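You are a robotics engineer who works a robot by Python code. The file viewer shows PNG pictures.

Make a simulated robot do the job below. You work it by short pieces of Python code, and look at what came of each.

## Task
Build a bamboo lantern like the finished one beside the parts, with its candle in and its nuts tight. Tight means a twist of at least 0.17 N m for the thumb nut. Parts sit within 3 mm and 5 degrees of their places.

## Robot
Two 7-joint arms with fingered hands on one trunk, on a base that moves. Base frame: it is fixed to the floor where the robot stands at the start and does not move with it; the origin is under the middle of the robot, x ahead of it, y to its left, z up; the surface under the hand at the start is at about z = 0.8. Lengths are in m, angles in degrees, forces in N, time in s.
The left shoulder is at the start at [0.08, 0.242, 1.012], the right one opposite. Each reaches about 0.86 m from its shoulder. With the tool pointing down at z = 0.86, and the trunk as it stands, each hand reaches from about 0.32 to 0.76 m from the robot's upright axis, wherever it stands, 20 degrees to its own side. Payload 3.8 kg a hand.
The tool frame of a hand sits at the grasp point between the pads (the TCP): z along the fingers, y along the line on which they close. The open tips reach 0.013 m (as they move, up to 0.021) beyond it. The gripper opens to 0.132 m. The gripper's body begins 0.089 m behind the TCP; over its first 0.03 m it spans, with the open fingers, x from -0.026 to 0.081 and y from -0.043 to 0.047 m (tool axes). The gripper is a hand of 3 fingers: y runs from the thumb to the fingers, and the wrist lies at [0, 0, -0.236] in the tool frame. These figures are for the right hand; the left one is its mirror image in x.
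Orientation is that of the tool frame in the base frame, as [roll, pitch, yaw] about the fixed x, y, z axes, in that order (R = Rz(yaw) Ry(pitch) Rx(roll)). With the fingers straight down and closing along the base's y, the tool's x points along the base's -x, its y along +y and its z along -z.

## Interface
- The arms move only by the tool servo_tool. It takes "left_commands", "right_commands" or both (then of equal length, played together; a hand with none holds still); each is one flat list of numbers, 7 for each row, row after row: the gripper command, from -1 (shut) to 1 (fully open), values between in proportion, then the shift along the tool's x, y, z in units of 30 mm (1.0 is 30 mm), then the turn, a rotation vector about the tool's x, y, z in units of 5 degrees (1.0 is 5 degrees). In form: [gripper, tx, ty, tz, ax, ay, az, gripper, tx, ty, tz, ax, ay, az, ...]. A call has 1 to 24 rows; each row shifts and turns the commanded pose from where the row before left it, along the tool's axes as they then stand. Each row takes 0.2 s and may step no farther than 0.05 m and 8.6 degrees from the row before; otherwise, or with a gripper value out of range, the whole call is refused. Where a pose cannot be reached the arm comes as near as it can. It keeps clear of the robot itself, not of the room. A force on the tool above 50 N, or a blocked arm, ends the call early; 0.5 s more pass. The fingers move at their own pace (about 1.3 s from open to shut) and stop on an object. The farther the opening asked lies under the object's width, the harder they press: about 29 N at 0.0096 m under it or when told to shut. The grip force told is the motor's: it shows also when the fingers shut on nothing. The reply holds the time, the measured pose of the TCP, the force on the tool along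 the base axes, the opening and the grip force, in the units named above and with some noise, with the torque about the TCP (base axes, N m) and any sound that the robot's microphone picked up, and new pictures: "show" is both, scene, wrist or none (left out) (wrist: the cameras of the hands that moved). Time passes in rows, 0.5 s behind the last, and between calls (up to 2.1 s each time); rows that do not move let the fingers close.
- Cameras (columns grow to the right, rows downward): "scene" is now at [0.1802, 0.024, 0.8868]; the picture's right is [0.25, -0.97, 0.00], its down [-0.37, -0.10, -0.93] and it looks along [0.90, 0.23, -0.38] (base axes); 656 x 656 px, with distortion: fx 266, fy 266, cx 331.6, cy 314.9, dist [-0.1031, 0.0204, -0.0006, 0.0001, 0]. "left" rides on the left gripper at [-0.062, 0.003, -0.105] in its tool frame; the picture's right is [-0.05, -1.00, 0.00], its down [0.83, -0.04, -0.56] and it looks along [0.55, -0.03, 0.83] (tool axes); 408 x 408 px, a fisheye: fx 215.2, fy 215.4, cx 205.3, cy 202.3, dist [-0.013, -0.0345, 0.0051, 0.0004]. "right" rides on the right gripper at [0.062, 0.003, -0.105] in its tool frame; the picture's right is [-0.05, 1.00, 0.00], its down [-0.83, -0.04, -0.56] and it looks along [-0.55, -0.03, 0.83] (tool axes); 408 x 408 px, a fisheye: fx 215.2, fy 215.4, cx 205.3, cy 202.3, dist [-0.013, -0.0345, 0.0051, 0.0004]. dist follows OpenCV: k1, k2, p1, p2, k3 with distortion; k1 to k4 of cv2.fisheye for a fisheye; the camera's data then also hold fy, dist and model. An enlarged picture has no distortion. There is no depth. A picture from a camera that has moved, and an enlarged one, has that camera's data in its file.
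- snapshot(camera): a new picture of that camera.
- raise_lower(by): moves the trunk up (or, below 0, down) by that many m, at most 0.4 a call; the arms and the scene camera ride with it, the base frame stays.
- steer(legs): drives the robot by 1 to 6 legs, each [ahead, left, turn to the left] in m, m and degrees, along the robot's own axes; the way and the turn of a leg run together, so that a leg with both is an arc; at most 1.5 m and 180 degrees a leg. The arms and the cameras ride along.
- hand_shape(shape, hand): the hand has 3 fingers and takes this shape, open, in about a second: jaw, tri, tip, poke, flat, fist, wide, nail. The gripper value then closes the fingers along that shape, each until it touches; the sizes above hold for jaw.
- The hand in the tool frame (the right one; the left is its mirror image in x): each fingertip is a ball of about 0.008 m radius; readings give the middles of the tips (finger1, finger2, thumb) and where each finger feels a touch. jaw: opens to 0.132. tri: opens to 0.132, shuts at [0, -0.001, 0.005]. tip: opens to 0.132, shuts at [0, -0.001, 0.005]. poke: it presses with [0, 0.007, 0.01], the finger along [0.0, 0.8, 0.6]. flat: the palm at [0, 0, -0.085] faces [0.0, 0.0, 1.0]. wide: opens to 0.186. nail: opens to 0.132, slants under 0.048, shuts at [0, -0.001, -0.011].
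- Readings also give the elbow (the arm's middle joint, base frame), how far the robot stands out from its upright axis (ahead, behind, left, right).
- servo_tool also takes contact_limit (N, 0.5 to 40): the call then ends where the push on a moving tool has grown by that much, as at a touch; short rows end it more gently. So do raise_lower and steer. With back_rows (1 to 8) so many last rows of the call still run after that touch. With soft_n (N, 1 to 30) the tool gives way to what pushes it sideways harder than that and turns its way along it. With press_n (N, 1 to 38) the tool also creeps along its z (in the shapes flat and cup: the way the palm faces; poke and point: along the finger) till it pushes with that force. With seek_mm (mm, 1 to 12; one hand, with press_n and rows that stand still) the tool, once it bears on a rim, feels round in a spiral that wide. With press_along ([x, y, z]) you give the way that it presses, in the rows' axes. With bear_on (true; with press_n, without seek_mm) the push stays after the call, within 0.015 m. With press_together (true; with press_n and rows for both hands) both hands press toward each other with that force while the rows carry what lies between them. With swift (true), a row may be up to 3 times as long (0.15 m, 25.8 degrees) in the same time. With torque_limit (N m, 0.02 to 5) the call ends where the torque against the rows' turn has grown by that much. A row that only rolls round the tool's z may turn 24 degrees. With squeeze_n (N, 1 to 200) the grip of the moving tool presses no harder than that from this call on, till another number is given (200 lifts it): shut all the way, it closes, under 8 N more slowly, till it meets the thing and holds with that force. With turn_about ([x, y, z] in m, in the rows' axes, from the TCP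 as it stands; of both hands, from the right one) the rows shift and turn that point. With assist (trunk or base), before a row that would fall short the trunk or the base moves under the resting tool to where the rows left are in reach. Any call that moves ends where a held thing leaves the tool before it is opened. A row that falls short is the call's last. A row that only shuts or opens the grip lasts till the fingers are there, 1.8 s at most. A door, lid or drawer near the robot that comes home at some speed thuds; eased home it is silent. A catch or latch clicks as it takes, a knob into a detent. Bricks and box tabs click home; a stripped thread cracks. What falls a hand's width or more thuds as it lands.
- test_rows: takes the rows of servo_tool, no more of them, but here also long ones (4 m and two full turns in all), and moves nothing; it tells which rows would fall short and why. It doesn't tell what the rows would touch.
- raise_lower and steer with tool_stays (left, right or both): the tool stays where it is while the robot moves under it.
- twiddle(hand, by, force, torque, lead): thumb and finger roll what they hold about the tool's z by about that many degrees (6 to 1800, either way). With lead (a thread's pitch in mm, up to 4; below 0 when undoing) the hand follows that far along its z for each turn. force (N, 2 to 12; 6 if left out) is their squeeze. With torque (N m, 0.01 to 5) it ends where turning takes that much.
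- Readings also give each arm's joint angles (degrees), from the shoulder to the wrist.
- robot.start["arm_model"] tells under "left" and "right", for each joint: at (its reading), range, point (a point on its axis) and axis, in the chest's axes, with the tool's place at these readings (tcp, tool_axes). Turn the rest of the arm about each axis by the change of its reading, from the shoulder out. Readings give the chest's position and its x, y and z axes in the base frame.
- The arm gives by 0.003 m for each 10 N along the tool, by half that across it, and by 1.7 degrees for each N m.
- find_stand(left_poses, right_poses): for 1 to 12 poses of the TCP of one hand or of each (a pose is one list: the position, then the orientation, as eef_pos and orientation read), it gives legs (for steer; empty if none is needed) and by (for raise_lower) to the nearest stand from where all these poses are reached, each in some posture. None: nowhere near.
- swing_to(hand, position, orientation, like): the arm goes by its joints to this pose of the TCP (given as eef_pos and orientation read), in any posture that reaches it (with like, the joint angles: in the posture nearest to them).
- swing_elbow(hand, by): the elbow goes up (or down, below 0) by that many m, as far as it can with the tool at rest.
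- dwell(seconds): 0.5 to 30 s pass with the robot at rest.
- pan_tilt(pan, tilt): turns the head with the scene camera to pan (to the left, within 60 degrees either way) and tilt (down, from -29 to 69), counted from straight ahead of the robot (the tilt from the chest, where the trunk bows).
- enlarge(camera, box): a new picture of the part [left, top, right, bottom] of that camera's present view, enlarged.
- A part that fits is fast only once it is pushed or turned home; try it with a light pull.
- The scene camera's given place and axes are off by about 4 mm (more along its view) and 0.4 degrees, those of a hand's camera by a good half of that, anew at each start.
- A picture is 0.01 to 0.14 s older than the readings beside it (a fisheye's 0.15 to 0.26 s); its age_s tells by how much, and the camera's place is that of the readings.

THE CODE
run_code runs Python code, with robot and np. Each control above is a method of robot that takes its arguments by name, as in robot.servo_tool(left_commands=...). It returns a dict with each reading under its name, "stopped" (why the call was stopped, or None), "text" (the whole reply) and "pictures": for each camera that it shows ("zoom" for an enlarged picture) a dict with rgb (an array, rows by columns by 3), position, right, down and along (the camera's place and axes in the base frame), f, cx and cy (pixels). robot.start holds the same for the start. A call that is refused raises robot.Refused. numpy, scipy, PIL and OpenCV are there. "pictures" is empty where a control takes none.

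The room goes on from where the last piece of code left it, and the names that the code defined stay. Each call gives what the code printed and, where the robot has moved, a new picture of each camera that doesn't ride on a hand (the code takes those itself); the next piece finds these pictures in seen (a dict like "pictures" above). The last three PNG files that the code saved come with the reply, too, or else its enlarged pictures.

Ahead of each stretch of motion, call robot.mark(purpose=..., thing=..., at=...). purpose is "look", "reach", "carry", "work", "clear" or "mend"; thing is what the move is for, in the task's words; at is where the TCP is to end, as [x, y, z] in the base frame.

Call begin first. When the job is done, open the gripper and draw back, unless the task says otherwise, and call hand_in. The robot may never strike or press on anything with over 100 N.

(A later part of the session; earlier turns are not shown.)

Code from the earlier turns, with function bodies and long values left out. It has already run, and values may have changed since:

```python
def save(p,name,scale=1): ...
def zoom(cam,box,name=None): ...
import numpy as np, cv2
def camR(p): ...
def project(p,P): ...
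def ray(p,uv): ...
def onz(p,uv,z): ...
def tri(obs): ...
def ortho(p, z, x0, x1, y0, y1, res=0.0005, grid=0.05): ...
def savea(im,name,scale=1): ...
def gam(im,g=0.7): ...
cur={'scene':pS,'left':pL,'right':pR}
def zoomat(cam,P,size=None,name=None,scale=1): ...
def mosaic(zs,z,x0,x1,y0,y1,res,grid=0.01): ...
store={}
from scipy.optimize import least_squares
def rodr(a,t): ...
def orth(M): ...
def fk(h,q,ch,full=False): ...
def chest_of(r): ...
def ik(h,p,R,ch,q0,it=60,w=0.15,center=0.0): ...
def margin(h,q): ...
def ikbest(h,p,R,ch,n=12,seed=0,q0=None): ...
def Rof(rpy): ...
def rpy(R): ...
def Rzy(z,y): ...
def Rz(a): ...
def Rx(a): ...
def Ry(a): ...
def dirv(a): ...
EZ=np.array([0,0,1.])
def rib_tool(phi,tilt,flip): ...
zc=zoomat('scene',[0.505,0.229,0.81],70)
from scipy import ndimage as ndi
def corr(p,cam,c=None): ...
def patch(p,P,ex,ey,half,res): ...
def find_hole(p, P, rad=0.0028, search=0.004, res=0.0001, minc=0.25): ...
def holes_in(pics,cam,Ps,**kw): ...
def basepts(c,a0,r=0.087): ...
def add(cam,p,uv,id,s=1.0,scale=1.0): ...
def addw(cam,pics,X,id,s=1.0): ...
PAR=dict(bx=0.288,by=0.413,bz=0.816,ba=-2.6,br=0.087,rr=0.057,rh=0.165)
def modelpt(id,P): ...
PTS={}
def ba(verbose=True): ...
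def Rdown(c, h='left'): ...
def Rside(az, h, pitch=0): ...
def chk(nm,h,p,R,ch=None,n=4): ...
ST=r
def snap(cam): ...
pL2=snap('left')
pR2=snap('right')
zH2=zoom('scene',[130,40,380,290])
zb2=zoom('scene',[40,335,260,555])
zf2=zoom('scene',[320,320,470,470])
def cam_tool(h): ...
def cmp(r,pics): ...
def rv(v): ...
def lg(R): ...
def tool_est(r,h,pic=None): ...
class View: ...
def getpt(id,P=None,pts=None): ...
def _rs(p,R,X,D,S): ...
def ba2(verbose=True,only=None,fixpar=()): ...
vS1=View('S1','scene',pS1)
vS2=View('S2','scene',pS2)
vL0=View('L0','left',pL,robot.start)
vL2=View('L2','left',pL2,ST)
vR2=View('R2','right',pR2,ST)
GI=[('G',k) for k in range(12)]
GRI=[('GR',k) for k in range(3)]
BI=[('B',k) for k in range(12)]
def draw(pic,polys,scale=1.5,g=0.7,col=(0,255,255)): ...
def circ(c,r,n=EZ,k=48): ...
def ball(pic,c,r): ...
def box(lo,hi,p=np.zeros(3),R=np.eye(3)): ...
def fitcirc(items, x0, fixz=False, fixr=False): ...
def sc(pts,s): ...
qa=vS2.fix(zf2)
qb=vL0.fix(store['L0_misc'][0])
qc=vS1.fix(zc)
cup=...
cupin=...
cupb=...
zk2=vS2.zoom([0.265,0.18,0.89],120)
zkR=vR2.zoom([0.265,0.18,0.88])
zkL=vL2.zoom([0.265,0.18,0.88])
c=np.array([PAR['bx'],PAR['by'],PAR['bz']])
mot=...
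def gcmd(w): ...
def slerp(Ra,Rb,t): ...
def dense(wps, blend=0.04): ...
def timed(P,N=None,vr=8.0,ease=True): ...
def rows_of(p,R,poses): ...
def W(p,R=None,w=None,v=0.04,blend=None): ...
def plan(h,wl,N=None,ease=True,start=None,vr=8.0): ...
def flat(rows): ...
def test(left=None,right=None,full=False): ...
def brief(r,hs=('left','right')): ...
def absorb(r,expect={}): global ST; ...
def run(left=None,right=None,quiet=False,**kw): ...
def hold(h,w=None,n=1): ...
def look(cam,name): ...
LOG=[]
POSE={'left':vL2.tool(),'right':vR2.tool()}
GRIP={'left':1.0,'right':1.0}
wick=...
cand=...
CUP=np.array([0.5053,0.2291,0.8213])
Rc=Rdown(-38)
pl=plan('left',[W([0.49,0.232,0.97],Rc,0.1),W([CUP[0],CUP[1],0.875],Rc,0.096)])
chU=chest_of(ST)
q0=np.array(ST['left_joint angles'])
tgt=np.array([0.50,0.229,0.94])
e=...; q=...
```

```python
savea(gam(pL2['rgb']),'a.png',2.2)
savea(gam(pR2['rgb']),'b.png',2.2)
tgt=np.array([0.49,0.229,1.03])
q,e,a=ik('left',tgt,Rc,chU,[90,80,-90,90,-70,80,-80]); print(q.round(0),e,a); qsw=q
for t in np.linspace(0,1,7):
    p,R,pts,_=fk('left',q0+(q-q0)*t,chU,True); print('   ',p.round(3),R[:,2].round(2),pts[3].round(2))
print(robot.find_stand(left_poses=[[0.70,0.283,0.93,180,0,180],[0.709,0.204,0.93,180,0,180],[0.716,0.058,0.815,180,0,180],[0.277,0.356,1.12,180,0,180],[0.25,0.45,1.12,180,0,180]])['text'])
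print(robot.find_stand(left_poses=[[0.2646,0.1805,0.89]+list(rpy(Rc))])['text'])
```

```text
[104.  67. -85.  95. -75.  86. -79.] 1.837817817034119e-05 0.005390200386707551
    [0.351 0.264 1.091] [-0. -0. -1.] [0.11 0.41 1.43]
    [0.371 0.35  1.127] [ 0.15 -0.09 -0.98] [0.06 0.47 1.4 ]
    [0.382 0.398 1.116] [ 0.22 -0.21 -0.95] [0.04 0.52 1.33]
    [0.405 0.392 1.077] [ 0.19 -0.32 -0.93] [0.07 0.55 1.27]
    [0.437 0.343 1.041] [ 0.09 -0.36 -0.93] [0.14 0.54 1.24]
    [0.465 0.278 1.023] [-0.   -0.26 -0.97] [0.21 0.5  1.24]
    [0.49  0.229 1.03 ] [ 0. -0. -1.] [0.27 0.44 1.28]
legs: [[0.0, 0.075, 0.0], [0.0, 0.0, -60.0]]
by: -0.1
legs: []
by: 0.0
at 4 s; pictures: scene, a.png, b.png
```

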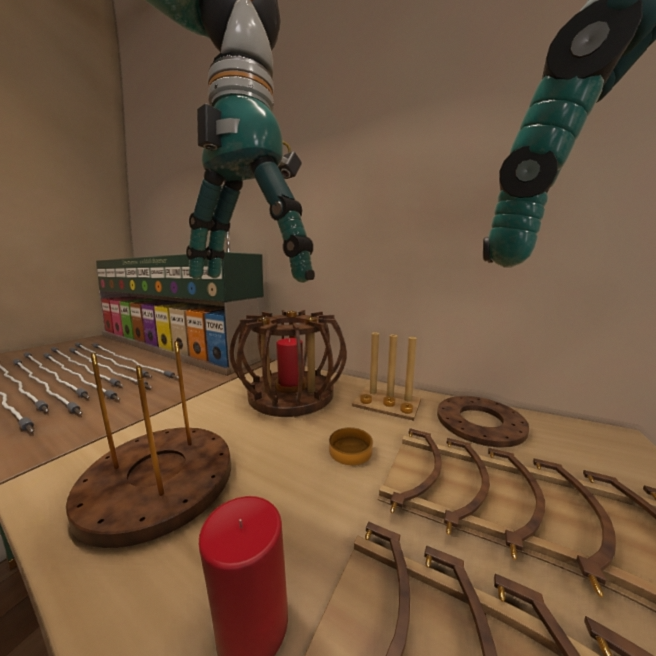

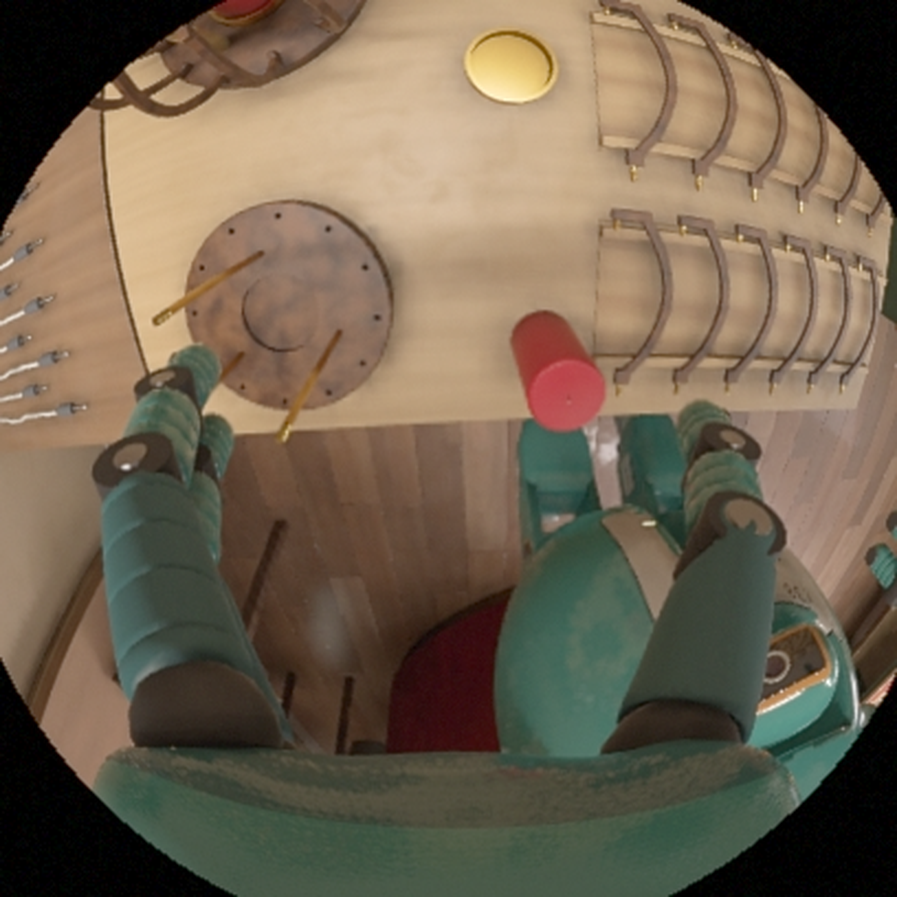

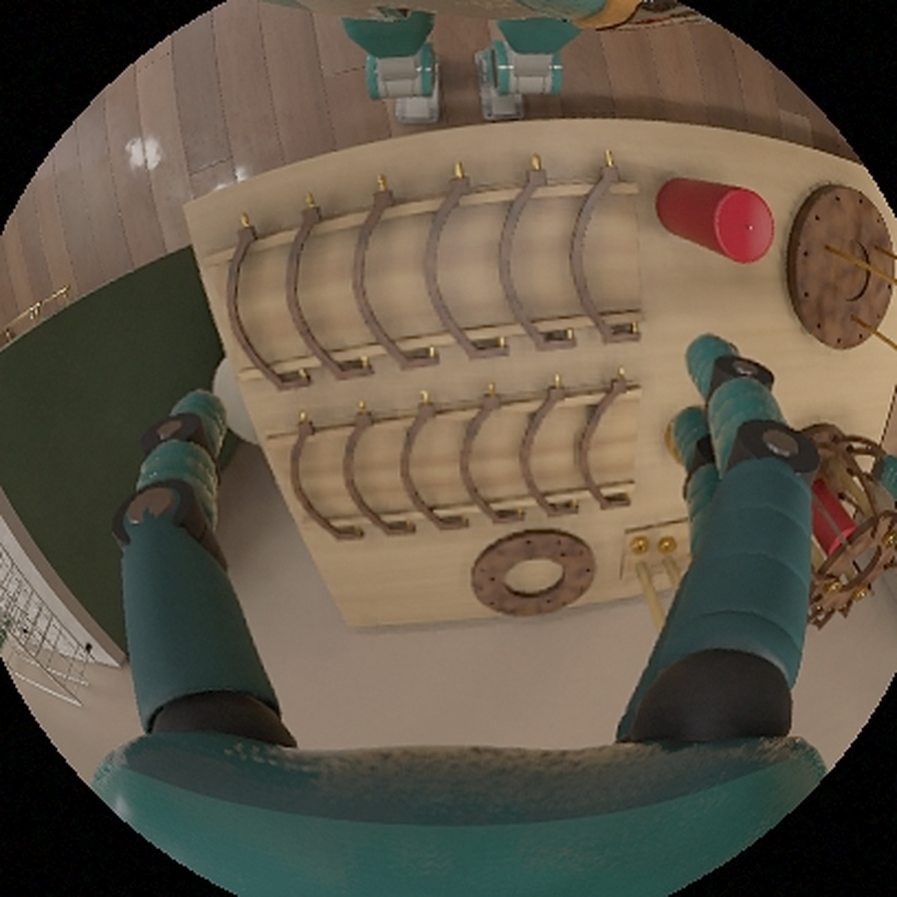

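```python
robot.mark(purpose='reach',thing='candle cup',at=[CUP[0],CUP[1],0.819])
r=robot.swing_to(hand='left',position=list(tgt),orientation=list(rpy(Rc)),like=list(qsw))
absorb(r,{'left':(tgt,Rc)}); brief(r,('left',))
pl=plan('left',[W([CUP[0],CUP[1],0.92],Rc,0.098),W([CUP[0],CUP[1],0.865],Rc,0.094)])
if not r['stopped'] and test(left=pl):
    r=run(left=pl)
    v=look('left','L3'); vS3=look('scene','S3')
    z=v.zoom(CUP,150); q=v.fix(z)
    savea(draw(q,[circ(CUP,0.0349)],2),'a.png')
    pt,Rt=POSE['left']; zH3=vS3.zoom(pt+0.07*EZ,200); q=vS3.fix(zH3)
    savea(draw(q,[ball(q,pt+Rt@np.array(t),0.008) for t in ST['left_fingertips']]),'b.png')
    savea(gam(v.pic['rgb']),'c.png',2)
    print(ST['left_fingertips'])
```

```text
t 8.7 stopped: None
  left [0.4902 0.2297 1.0297] [179.9  -0.1 142.1] F [0.3, -0.1, 0.1] T [0.03, 0.01, 0.01] w 0.1318 f 0.2 q [101.0, 66.1, -81.8, 94.4, -76.3, 87.5, -78.7]
rows 7 | every row is in reach
t 10.6 stopped: None
  left [0.5051 0.2284 0.8651] [-179.9    0.2  141.8] F [-0.1, -0.4, 0.5] T [0.04, -0.04, -0.01] w 0.0937 f 0.0 q [87.3, 58.5, -87.6, 89.8, -87.4, 71.5, -79.3]
  > left joints allow a turn about the tool's z of: [90.0, -250.0]
[[-0.0111, 0.0527, 0.0062], [0.0121, 0.0536, 0.0054], [0.0002, -0.0528, 0.0046]]
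at 11 s; pictures: scene, a.png, b.png, c.png
```

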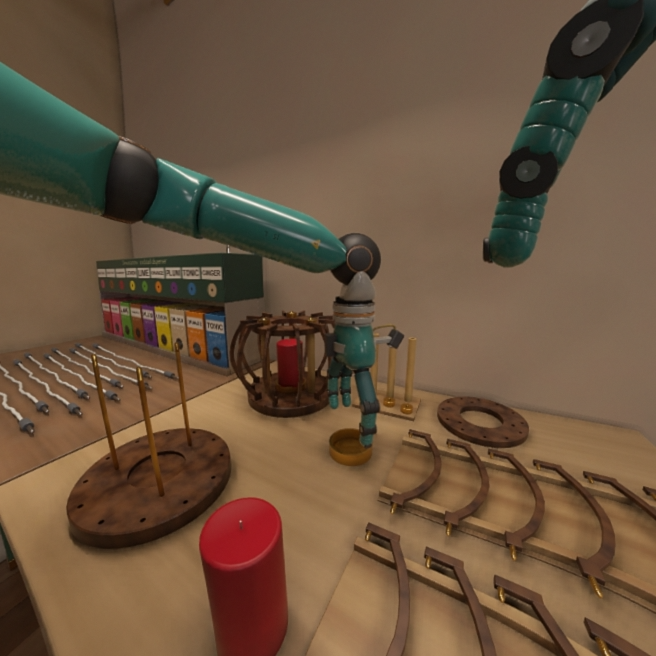

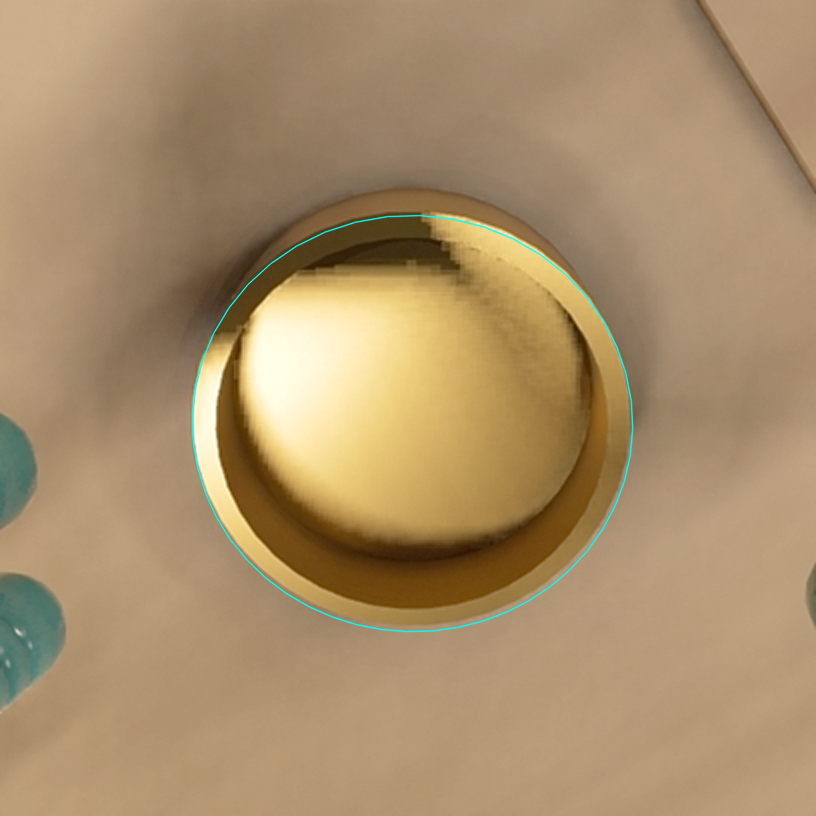

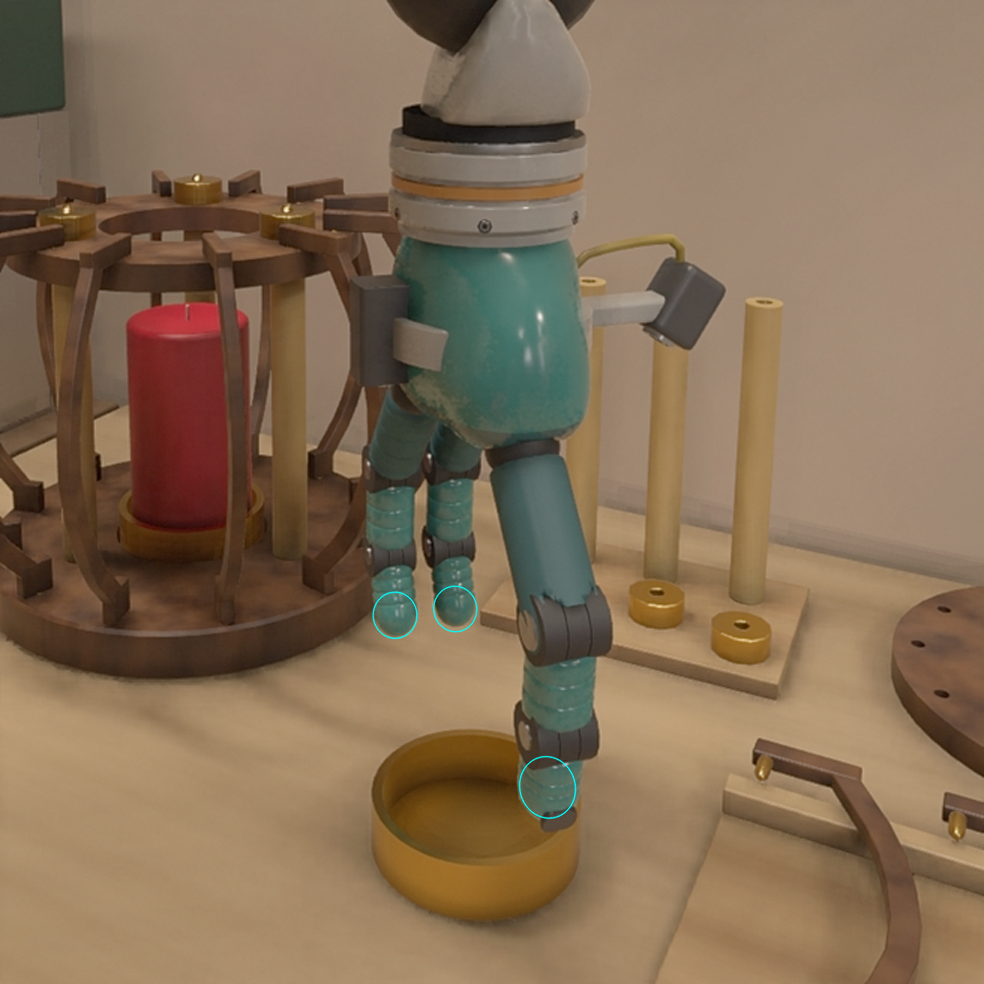

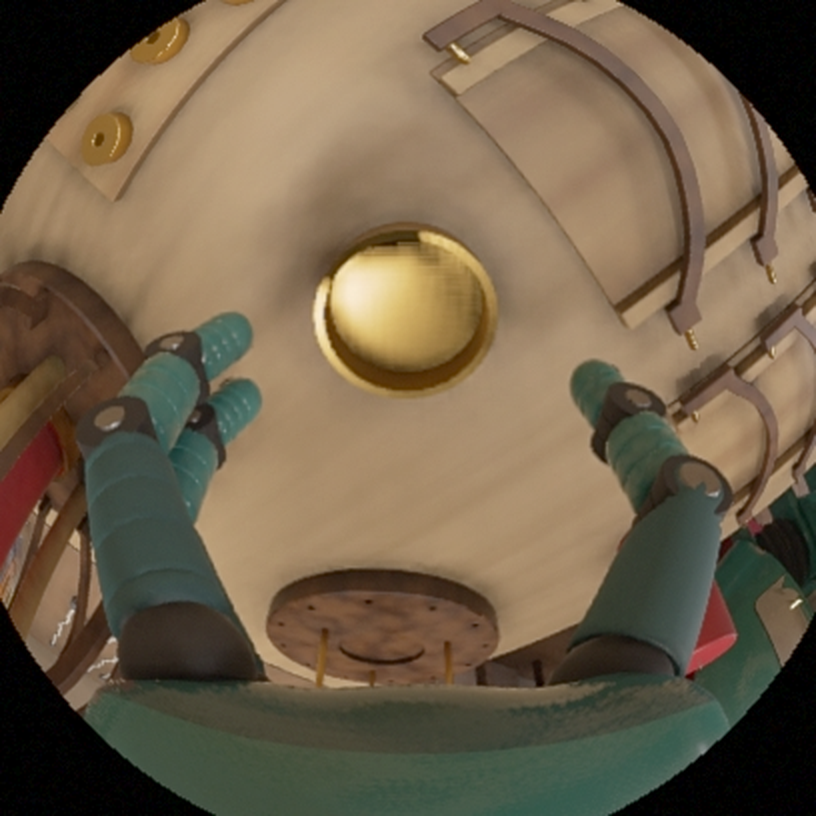

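```python
vL3=v
zb=[vL3.zoom(np.array([0.29,0.41,0.823])+0.05*dirv(a),80) for a in (50,230)]
print(vL3.holes(BI,search=0.006,maxrms=0.0003,verbose=True))
zn0=vL3.zoom(PTS['N0']); zn1=vL3.zoom(PTS['N1'])
zs=[vS3.zoom(np.array([0.289,0.41,0.823])+0.06*dirv(a)) for a in (0,90,180,270)]+[vS3.zoom([0.716,0.058,0.812])]
print(vS3.holes(BI),vS3.holes(GI,search=0.006),vS3.holes(GRI,rad=0.0033,search=0.006))
print(vL3.holes(['N0','N1'],rad=0.0025,search=0.006,maxrms=0.0004,verbose=True))
def intool(view,pic,T):
    q=view.fix(pic); p,R=T; q['position']=R.T@(q['position']-p)
    for k in ('right','down','along'): q[k]=R.T@q[k]
    return q
qa=intool(vS2,zH2,vL2.tool()); qb=intool(vS3,zH3,vL3.tool())
for nm,a,b in (('nt',(326,287),(364,291)),('nb',(338,436),(364,386)),('lt',(296,305),(352,278)),('lb',(305,455),(352,366)),('rt',(387,320),(407,288)),('rb',(395,460),(408,381))):
    print(nm,tri([(qa,sc(a,1.5)),(qb,sc(b,1.5))]))
vR3=look('right','R3'); z=vR3.zoom(POSE['left'][0]+0.07*EZ,130); savea(gam(z['rgb']),'a.png',2)
savea(np.hstack([draw(vL3.fix(z),[PTS['N0'],PTS['N1']],1.5) for z in (zn0,zn1)]),'b.png')
q=vL3.infix(vL3.pic); savea(draw(q,[ball(q,np.array(t),0.008) for t in ST['left_fingertips']],2.4),'c.png')
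```

```text
('B', 0) [1.2941 0.0028 0.0001] [ 1.9704 -1.9206  0.    ]
('B', 1) [1.3107 0.0028 0.0001] [ 2.0349 -2.3277  0.    ]
('B', 2) [1.2553 0.0028 0.0001] [ 2.3835 -2.659   0.    ]
('B', 3) [1.1434 0.0028 0.0001] [ 2.9424 -2.9289  0.    ]
('B', 4) [1.069  0.0027 0.0001] [ 3.6418 -3.0616  0.    ]
('B', 5) [1.111  0.0028 0.0001] [ 4.1968 -2.8072  0.    ]
('B', 6) [1.048  0.0028 0.0001] [ 4.5429 -2.4715  0.    ]
('B', 7) [1.1187 0.0028 0.0001] [ 4.504  -2.0566  0.    ]
('B', 8) [1.1719 0.0028 0.0001] [ 4.0675 -1.6204  0.    ]
('B', 9) [1.2433 0.0028 0.0001] [ 3.3538 -1.4153  0.    ]
('B', 10) [1.2989 0.0028 0.    ] [ 2.7085 -1.4009  0.    ]
('B', 11) [1.1867 0.0028 0.    ] [ 2.1823 -1.6014  0.    ]
12
12 12 3
0
nt (array([ 0.0422, -0.0066, -0.1347]), [5.0738797943006945e-05, 5.0738797943024814e-05])
nb (array([ 0.0419, -0.0061, -0.1053]), [0.00028038263896694405, 0.00028038263896695956])
lt (array([ 0.0421,  0.0063, -0.1355]), [0.000128439236718113, 0.0001284392367180868])
lb (array([ 0.0407,  0.0107, -0.1061]), [0.000442733360133366, 0.00044273336013333966])
rt (array([ 0.0288, -0.0075, -0.1346]), [0.0005162853017639391, 0.0005162853017639532])
rb (array([ 0.0281, -0.0063, -0.1055]), [0.00038347328652194604, 0.0003834732865219521])
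at 11 s; pictures: a.png, b.png, c.png
```

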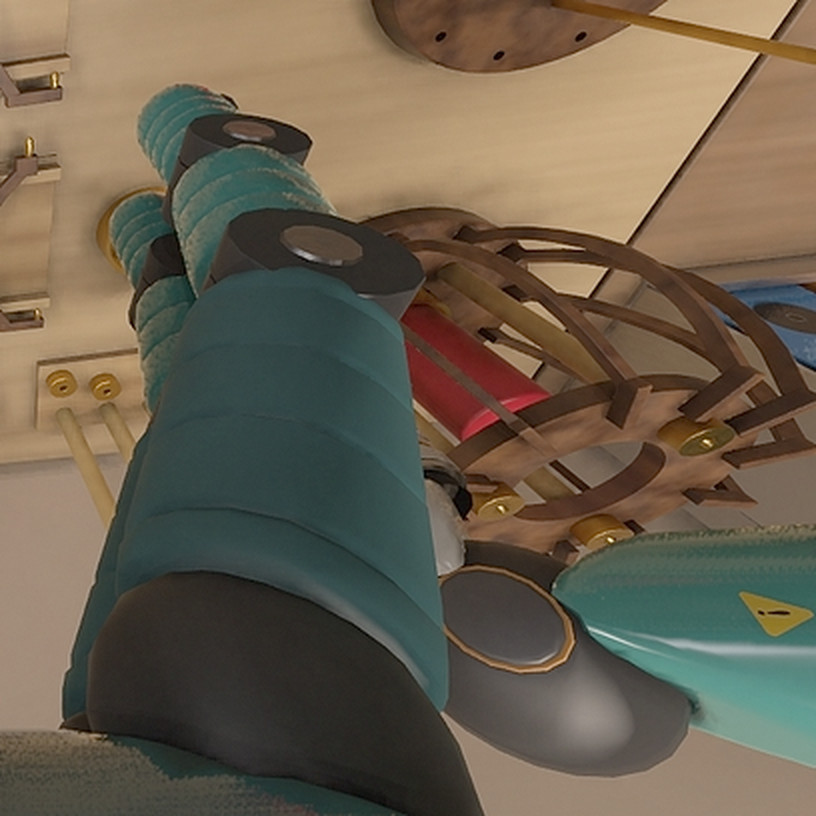

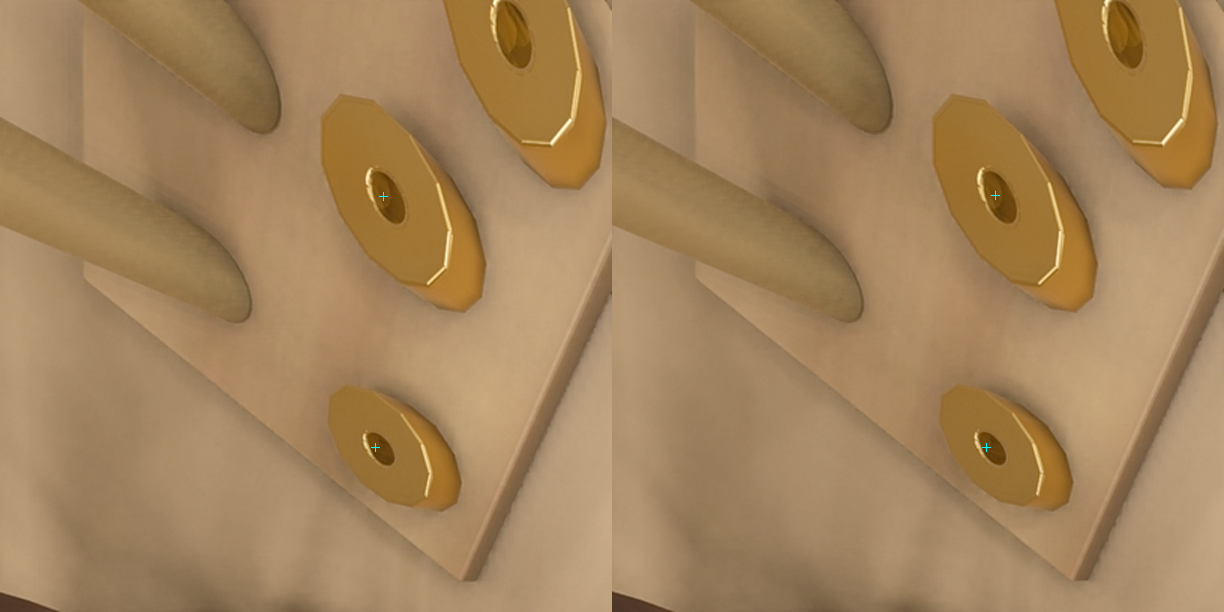

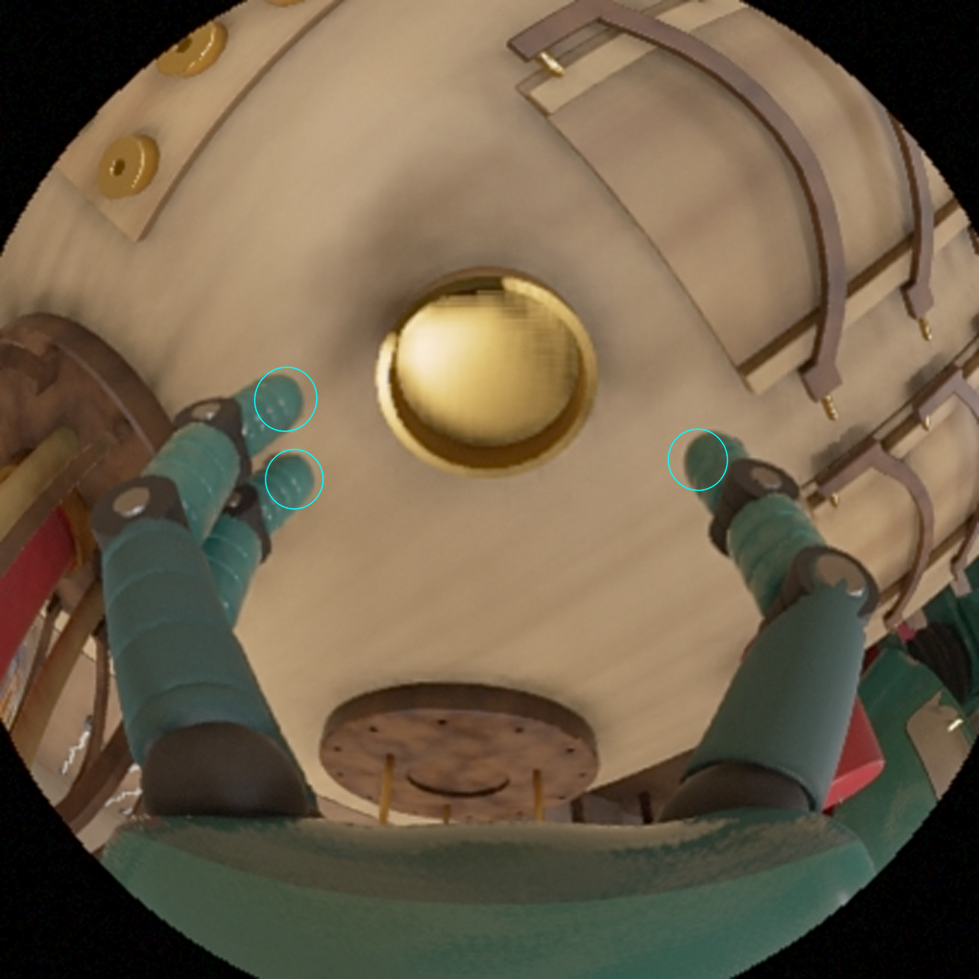

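```python
vL3.add(zn0,(385,197),'N1',1.5,1.5); vL3.add(zn0,(378,448),'N0',1.5,1.5); vL3.add(zn0,(513,33),'N2',2,1.5)
ba2(1)
vv=look('left','tmp'); pt,Rt=vv.tool()
ims=[]
for y in (0.055,-0.055):
    z=vv.zoom(pt+Rt@np.array([0,y,-0.005]),90); q=vv.infix(z); ims.append(draw(q,[ball(q,np.array(t),0.008) for t in ST['left_fingertips']]))
savea(np.hstack(ims),'a.png')
print(robot.test_rows(left_commands=[GRIP['left'],0,0,0,0,0,0])['text'])
print(vv.pic['position'],vL3.pic['position'])
```

```text
scene [  3.23   0.27 -11.52] [-0.21 -0.07 -0.31] sd [1.07 1.46 1.11] [0.05 0.13 0.05]
left [-1.05 -0.46 -0.55] [-0.17 -0.11  0.14] sd [1.07 1.12 1.36] [0.06 0.09 0.11]
right [ 0.77  0.36 -0.2 ] [ 0.1  -0.16 -0.23] sd [1.02 1.15 1.42] [0.07 0.1  0.11]
{'bx': 0.2898, 'by': 0.411, 'bz': 0.8222, 'ba': -2.7848, 'br': 0.0861, 'rr': 0.0561, 'rh': 0.1659, 'gx': 0.7171, 'gy': 0.0578, 'gz': 0.8125, 'ga': 9.5534, 'gr': 0.072}
S1 13 rms 0.41 [-0.3 -0.  -0.1] [-0.01 -0.01 -0.02] []
S2 21 rms 0.29 [-0.1 -0.3  0.2] [-0.01  0.   -0.  ] []
L0 17 rms 0.41 [-0.2 -0.3  0. ] [-0.   -0.01  0.01] []
R0 34 rms 0.25 [0.4 0.2 0.5] [ 0.01 -0.02  0.  ] []
L2 11 rms 0.29 [ 0.3  0.6 -0.4] [ 0.02  0.   -0.02] []
R2 11 rms 0.27 [-0.4 -0.  -0.5] [-0.03  0.03  0.01] []
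L3 15 rms 0.14 [-0.1 -0.1  0.4] [-0.    0.04  0.  ] []
S3 27 rms 0.15 [-0.3 -0.4  0.1] [ 0.   -0.   -0.01] []
every row is in reach
left fingertips at the last pose, as now bent (base frame): [[0.547, 0.262, 0.859], [0.529, 0.277, 0.859], [0.473, 0.186, 0.86]]
[0.5554 0.1912 0.9697] [0.5554 0.1912 0.9697]
at 11 s; pictures: scene, a.png
```

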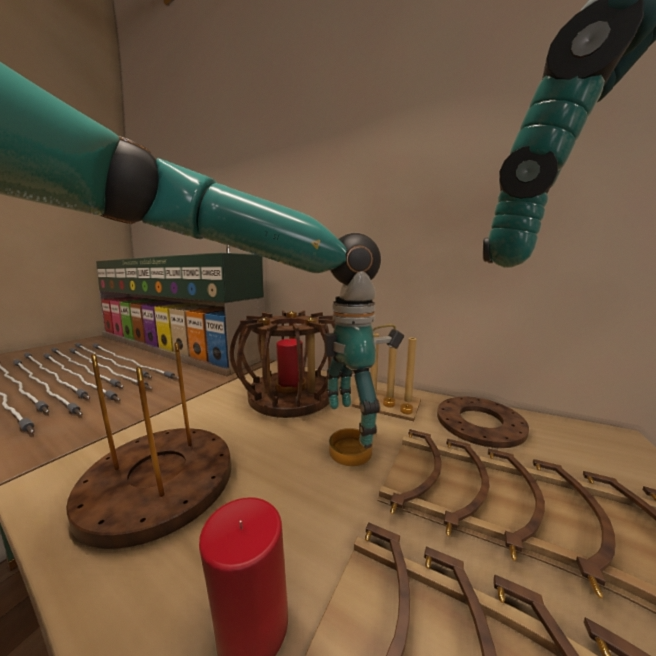

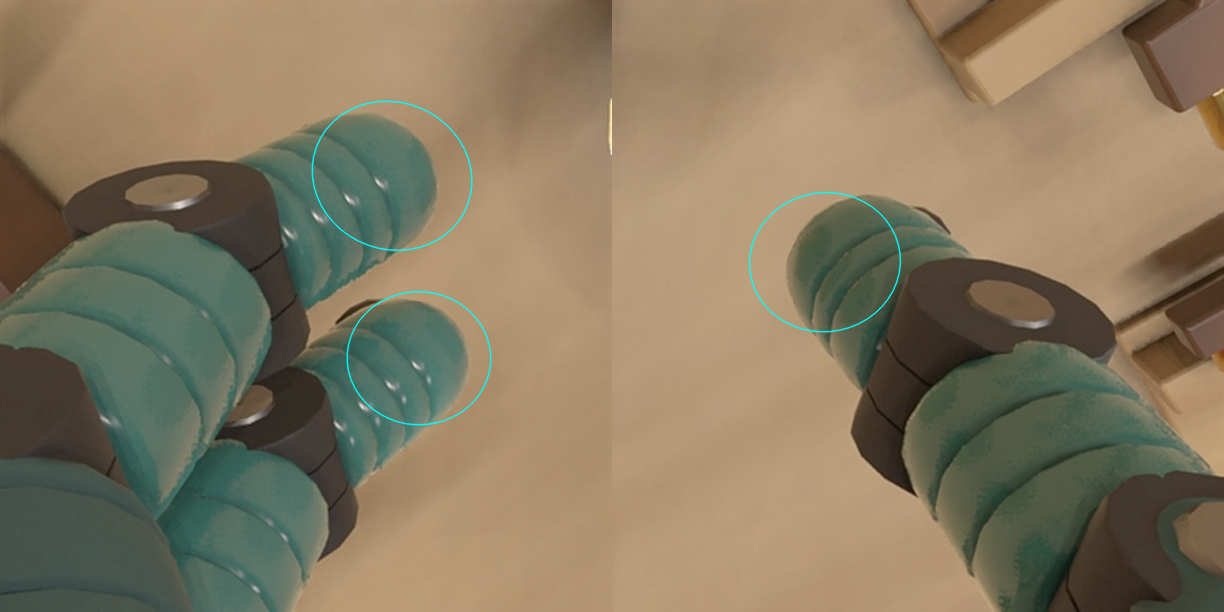

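```python
def plan(h,wl,N=None,ease=True,start=None,vr=8.0):
    # the opening asked steps to each leg's value at once (the fingers move at their own pace)
    p,R=POSE[h] if start is None else start; g=GRIP[h]; wps=[(p,R,0.0,0.04)]; gs=[]
    for i,w in enumerate(wl):
        R=R if w['R'] is None else w['R']; g=g if w['w'] is None else gcmd(w['w']); gs.append(g)
        wps.append((w['p'],R,float(i+1),w['v'])+(() if w['blend'] is None else (w['blend'],)))
    out=timed(dense(wps),N,vr,ease)
    return [(a,b,gs[int(np.clip(np.ceil(s-1e-6)-1,0,len(gs)-1))]) for a,b,s in out]
off=vL3.tool()[0]-POSE['left'][0]; print('offset',off)
POSE['left']=vL3.tool()
pg=np.array([CUP[0],CUP[1],0.822])-Rc[:,1]*0.0008
pl=plan('left',[W(pg,Rc,v=0.02)])
pl=pl+[(pg,Rc,-1.0)]
robot.mark(purpose='reach',thing='candle cup',at=list(pg))
r=run(left=pl,squeeze_n=15)
print(r['text'])
v=look('left','L4'); z=v.zoom(CUP,230); q=v.infix(z)
savea(draw(q,[ball(q,np.array(t),0.008) for t in ST['left_fingertips']],2.4),'a.png')
vs=look('scene','tmp'); pt,Rt=POSE['left']; z=vs.zoom(pt+0.03*EZ,130); q=vs.fix(z)
savea(draw(q,[ball(q,pt+Rt@np.array(t),0.008) for t in ST['left_fingertips']]),'b.png')
```

```text
offset [-0.0003 -0.0014  0.0003]
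t 14.3 stopped: None
  left [0.5052 0.2288 0.8218] [179.9  -0.2 142.1] F [0.5, 0.5, -0.2] T [0.02, -0.06, 0.02] w 0.0615 f 14.7 q [83.6, 55.5, -88.9, 86.3, -90.1, 68.2, -79.4]
  > left_touch: [[-0.0097, 0.0322, 0.0047], [0.0088, 0.0314, 0.0052], [0.0011, -0.0358, 0.0037]]
  > left joints allow a turn about the tool's z of: [90.0, -250.0]
clock: 14.3
left_eef_pos: [0.506, 0.2297, 0.8213]
left_orientation: [179.9, -0.3, 142.2]
left_ft_force: [0.5, 0.5, -0.2]
left_torque: [0.02, -0.06, 0.02]
left_gripper_width: 0.0615
left_finger_force: 14.7
left_shape: jaw
left_fingertips: [[-0.0128, 0.0383, 0.0049], [0.0109, 0.0373, 0.0054], [0.0004, -0.0417, 0.0043]]
left_touch: [[-0.0097, 0.0322, 0.0047], [0.0088, 0.0314, 0.0052], [0.0011, -0.0358, 0.0037]]
left_joint angles: [83.6, 55.5, -88.9, 86.3, -90.1, 68.2, -79.4]
left_elbow: [0.3001, 0.4142, 1.1688]
right_eef_pos: [0.3033, -0.0282, 1.1046]
right_orientation: [179.9, 0.0, -180.0]
right_ft_force: [-0.6, 0.5, 1.0]
right_torque: [0.01, 0.02, 0.02]
right_gripper_width: 0.1316
right_finger_force: 0.1
right_shape: jaw
right_fingertips: [[0.0121, 0.0742, 0.0054], [-0.0126, 0.0739, 0.0049], [-0.0004, -0.0744, 0.0041]]
right_joint angles: [108.5, 44.7, -60.9, 118.4, -67.9, 97.4, -169.5]
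right_elbow: [0.3279, -0.3206, 1.2927]
left joints allow a turn about the tool's z of: [90.0, -250.0]
trunk travel left (down, up): [-0.475, 0.007]
robot x, y, heading: [-0.0003, 0.0022, 0.4]
stands out: [0.584, 0.28, 0.492, 0.384]
chest position: [-0.0117, 0.0001, 1.1777]
chest axes: [[0.9874, 0.0, -0.158], [0.0, 1.0, 0.0], [0.158, 0.0, 0.9874]]
head pan, tilt: [34.2, 10.0]
at 14 s; pictures: scene, a.png, b.png
```

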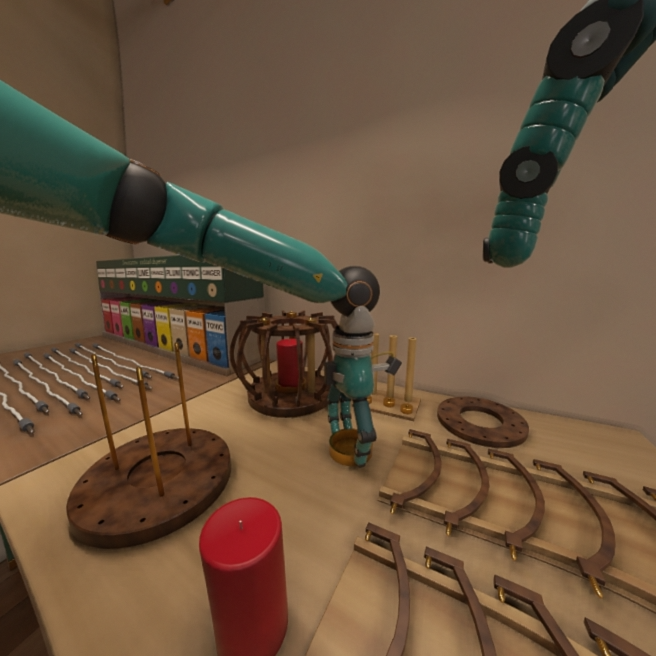

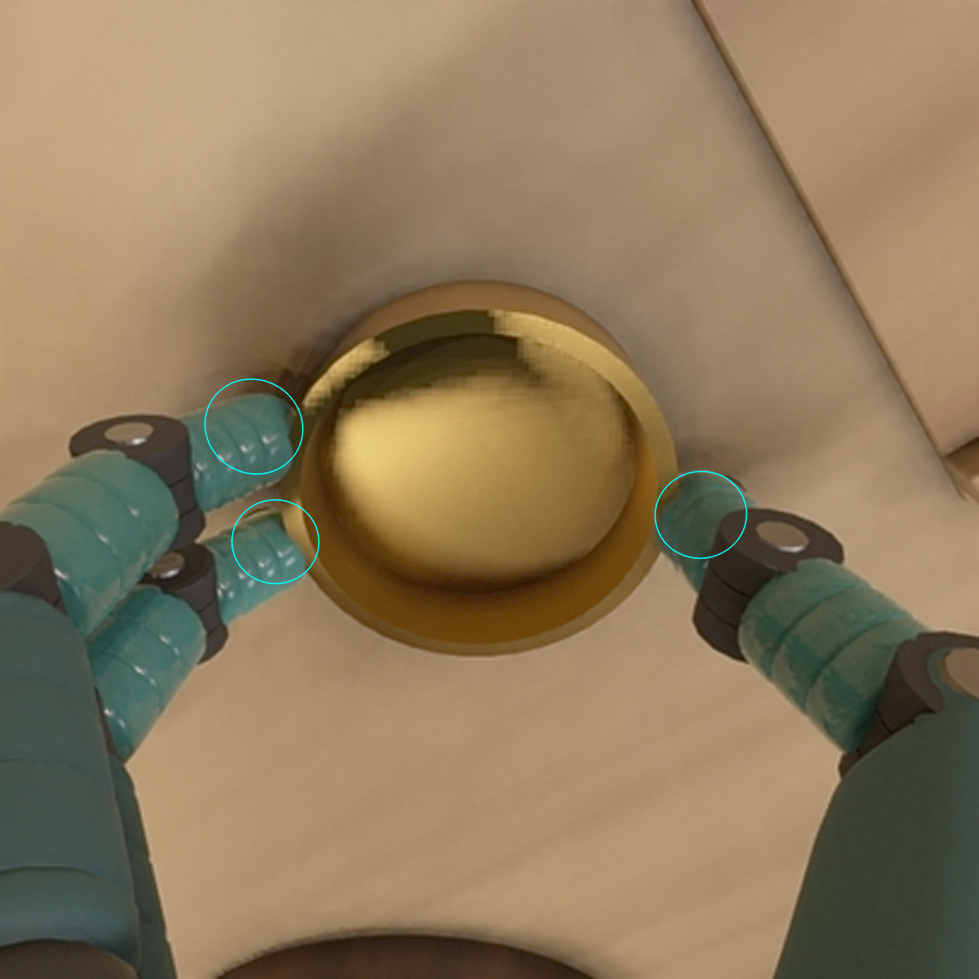

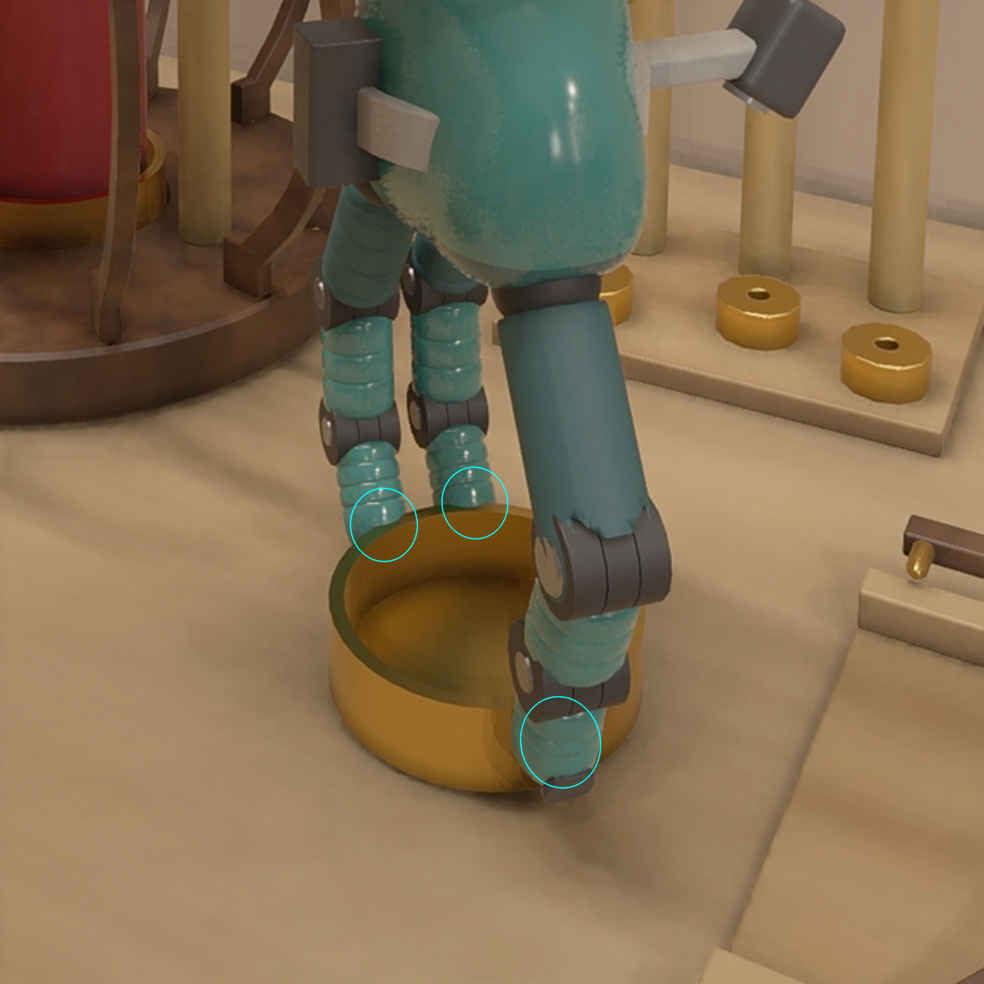

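```python
vL4=v; zL4=vL4.zs[-1]; q=vL4.infix(zL4)
def onplane(q,uv,axis,val):
    d=ray(q,uv); o=q['position']; return o+d*(val-o[axis])/d[axis]
for nm,uv,x in (('thumb dist',(783,537),-0.011),('thumb mid',(975,668),-0.0125),('f1 dist',(131,433),-0.021)):
    print(nm,onplane(q,sc(uv,2.4),0,x))
qs=intool(vs,z,POSE['left'])
for nm,uv,x in (('thumb dist',(524,673),0.011),('thumb mid',(548,565),0.0125),('f2 dist',(329,432),0.021),('f2 mid',(320,295),0.022),('thumb outer R',(672,570),-0.012)):
    print(nm,onplane(qs,sc(uv,1.5),0,x))
def edgecirc(q,c,r,n=EZ,angs=None,band=0.002,pol=0,res=0.00005):
    # edge points near a circle
    C=circ(c,r,n,72)[:-1]; g=ndi.gaussian_filter(q['rgb'].astype(np.float32),(0.7,0.7,0)); out=[]
    for i,P in enumerate(C):
        d=(P-c)/r; s=np.arange(-band,band,res); uv=project(q,P+s[:,None]*d)
        if not np.isfinite(uv).all() or uv.min()<1 or uv.max()>g.shape[0]-2: continue
        pr=np.stack([ndi.map_coordinates(g[...,k],[uv[:,1],uv[:,0]],order=1) for k in range(3)],1)
        gr=np.linalg.norm(np.gradient(pr,axis=0),axis=1); k=gr.argmax()
        if 1<k<len(s)-2: out.append(uv[k])
    return out
x=np.array([0,-0.001,0.0005,0.0349])
for band in (0.002,0.001):
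    pts=edgecirc(q,x[:3],x[3],band=band); x,e=fitcirc([(q,pts)],x,fixr=True); print(x,e,len(pts))
savea(draw(q,[circ(x[:3],x[3])],2.4),'a.png')
cup_t=x[:3]
```

```text
thumb dist [-0.011  -0.0441 -0.021 ]
thumb mid [-0.0125 -0.0542 -0.0493]
f1 dist [-0.021   0.0485 -0.0172]
thumb dist [ 0.011  -0.0468 -0.0173]
thumb mid [ 0.0125 -0.0595 -0.0496]
f2 dist [ 0.021   0.0491 -0.0135]
f2 mid [ 0.022   0.0539 -0.0469]
thumb outer R [-0.012  -0.0618 -0.045 ]
[-0.0004 -0.0008  0.0011  0.0349] 1.0458525117895952 69
[-0.0005 -0.0008  0.0009  0.0349] 0.5816982712772735 67
at 14 s; pictures: a.png
```

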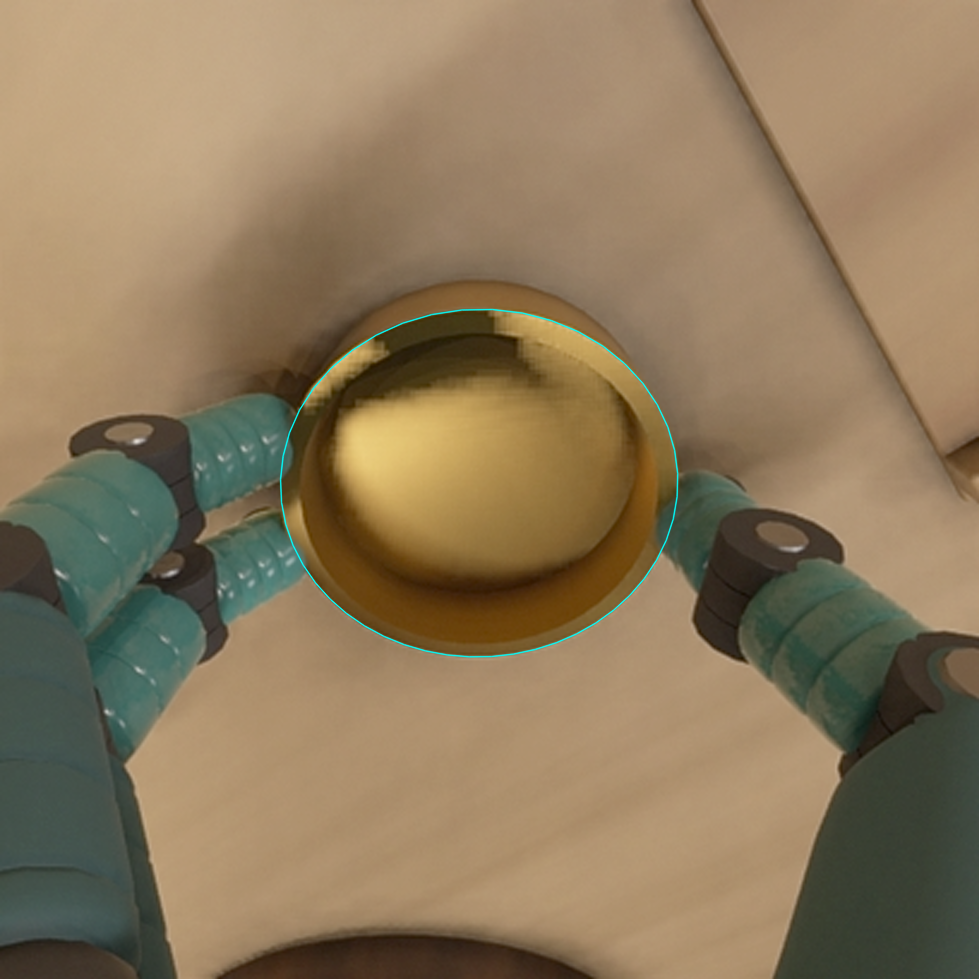

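```python
def BC(): return np.array([PAR['bx'],PAR['by'],PAR['bz']])
Rc=Rdown(PAR['ba']+15-52)
pc=BC()-Rc@cup_t*[1,1,0]
p0=POSE['left'][0]
pl=plan('left',[W([p0[0],p0[1],0.93],v=0.035,blend=0.06),W([0.42,0.30,1.04],Rc,blend=0.07),W([pc[0],pc[1],1.04],Rc,blend=0.02),W([pc[0],pc[1],1.018],Rc,v=0.02)])
print(np.array([a for a,b,c in pl]).round(3))
if test(left=pl):
    robot.mark(purpose='carry',thing='candle cup',at=[pc[0],pc[1],0.838])
    r=run(left=pl)
    v=look('left','L5'); zs=[v.zoom(BC()+0.07*dirv(a),90) for a in (0,60,120,180,240,300)]
    print(v.holes(BI))
    z=v.zoom(POSE['left'][0]-0.03*EZ,300); q=v.fix(z)
    savea(draw(q,[getpt(('RT',k)) for k in range(3)]+[circ(BC(),0.036)],2.4),'a.png')
    vs=look('scene','S5'); z=vs.zoom(BC()+0.17*EZ,240); savea(gam(z['rgb']),'b.png',1.5)
```

```text
[[0.505 0.229 0.83 ]
 [0.505 0.229 0.856]
 [0.505 0.229 0.891]
 [0.498 0.235 0.926]
 [0.482 0.248 0.959]
 [0.461 0.266 0.987]
 [0.438 0.285 1.012]
 [0.411 0.308 1.03 ]
 [0.382 0.333 1.039]
 [0.352 0.358 1.04 ]
 [0.322 0.384 1.04 ]
 [0.293 0.409 1.038]
 [0.29  0.412 1.023]
 [0.29  0.412 1.018]]
rows 14 | every row is in reach
t 17.6 stopped: None
  left [0.289  0.4128 1.0182] [179.9   0.1 140.4] F [0.0, -0.8, -1.4] T [0.05, 0.02, -0.01] w 0.0612 f 15.0 q [90.1, 116.8, -81.1, 129.6, -74.0, 80.6, -98.0]
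  > left_touch: [[-0.0098, 0.032, 0.0054], [0.0091, 0.0319, 0.0053], [0.0006, -0.0353, 0.0038]]
  > left joints allow a turn about the tool's z of: [70.0, -270.0]
8
at 18 s; pictures: scene, a.png, b.png
```

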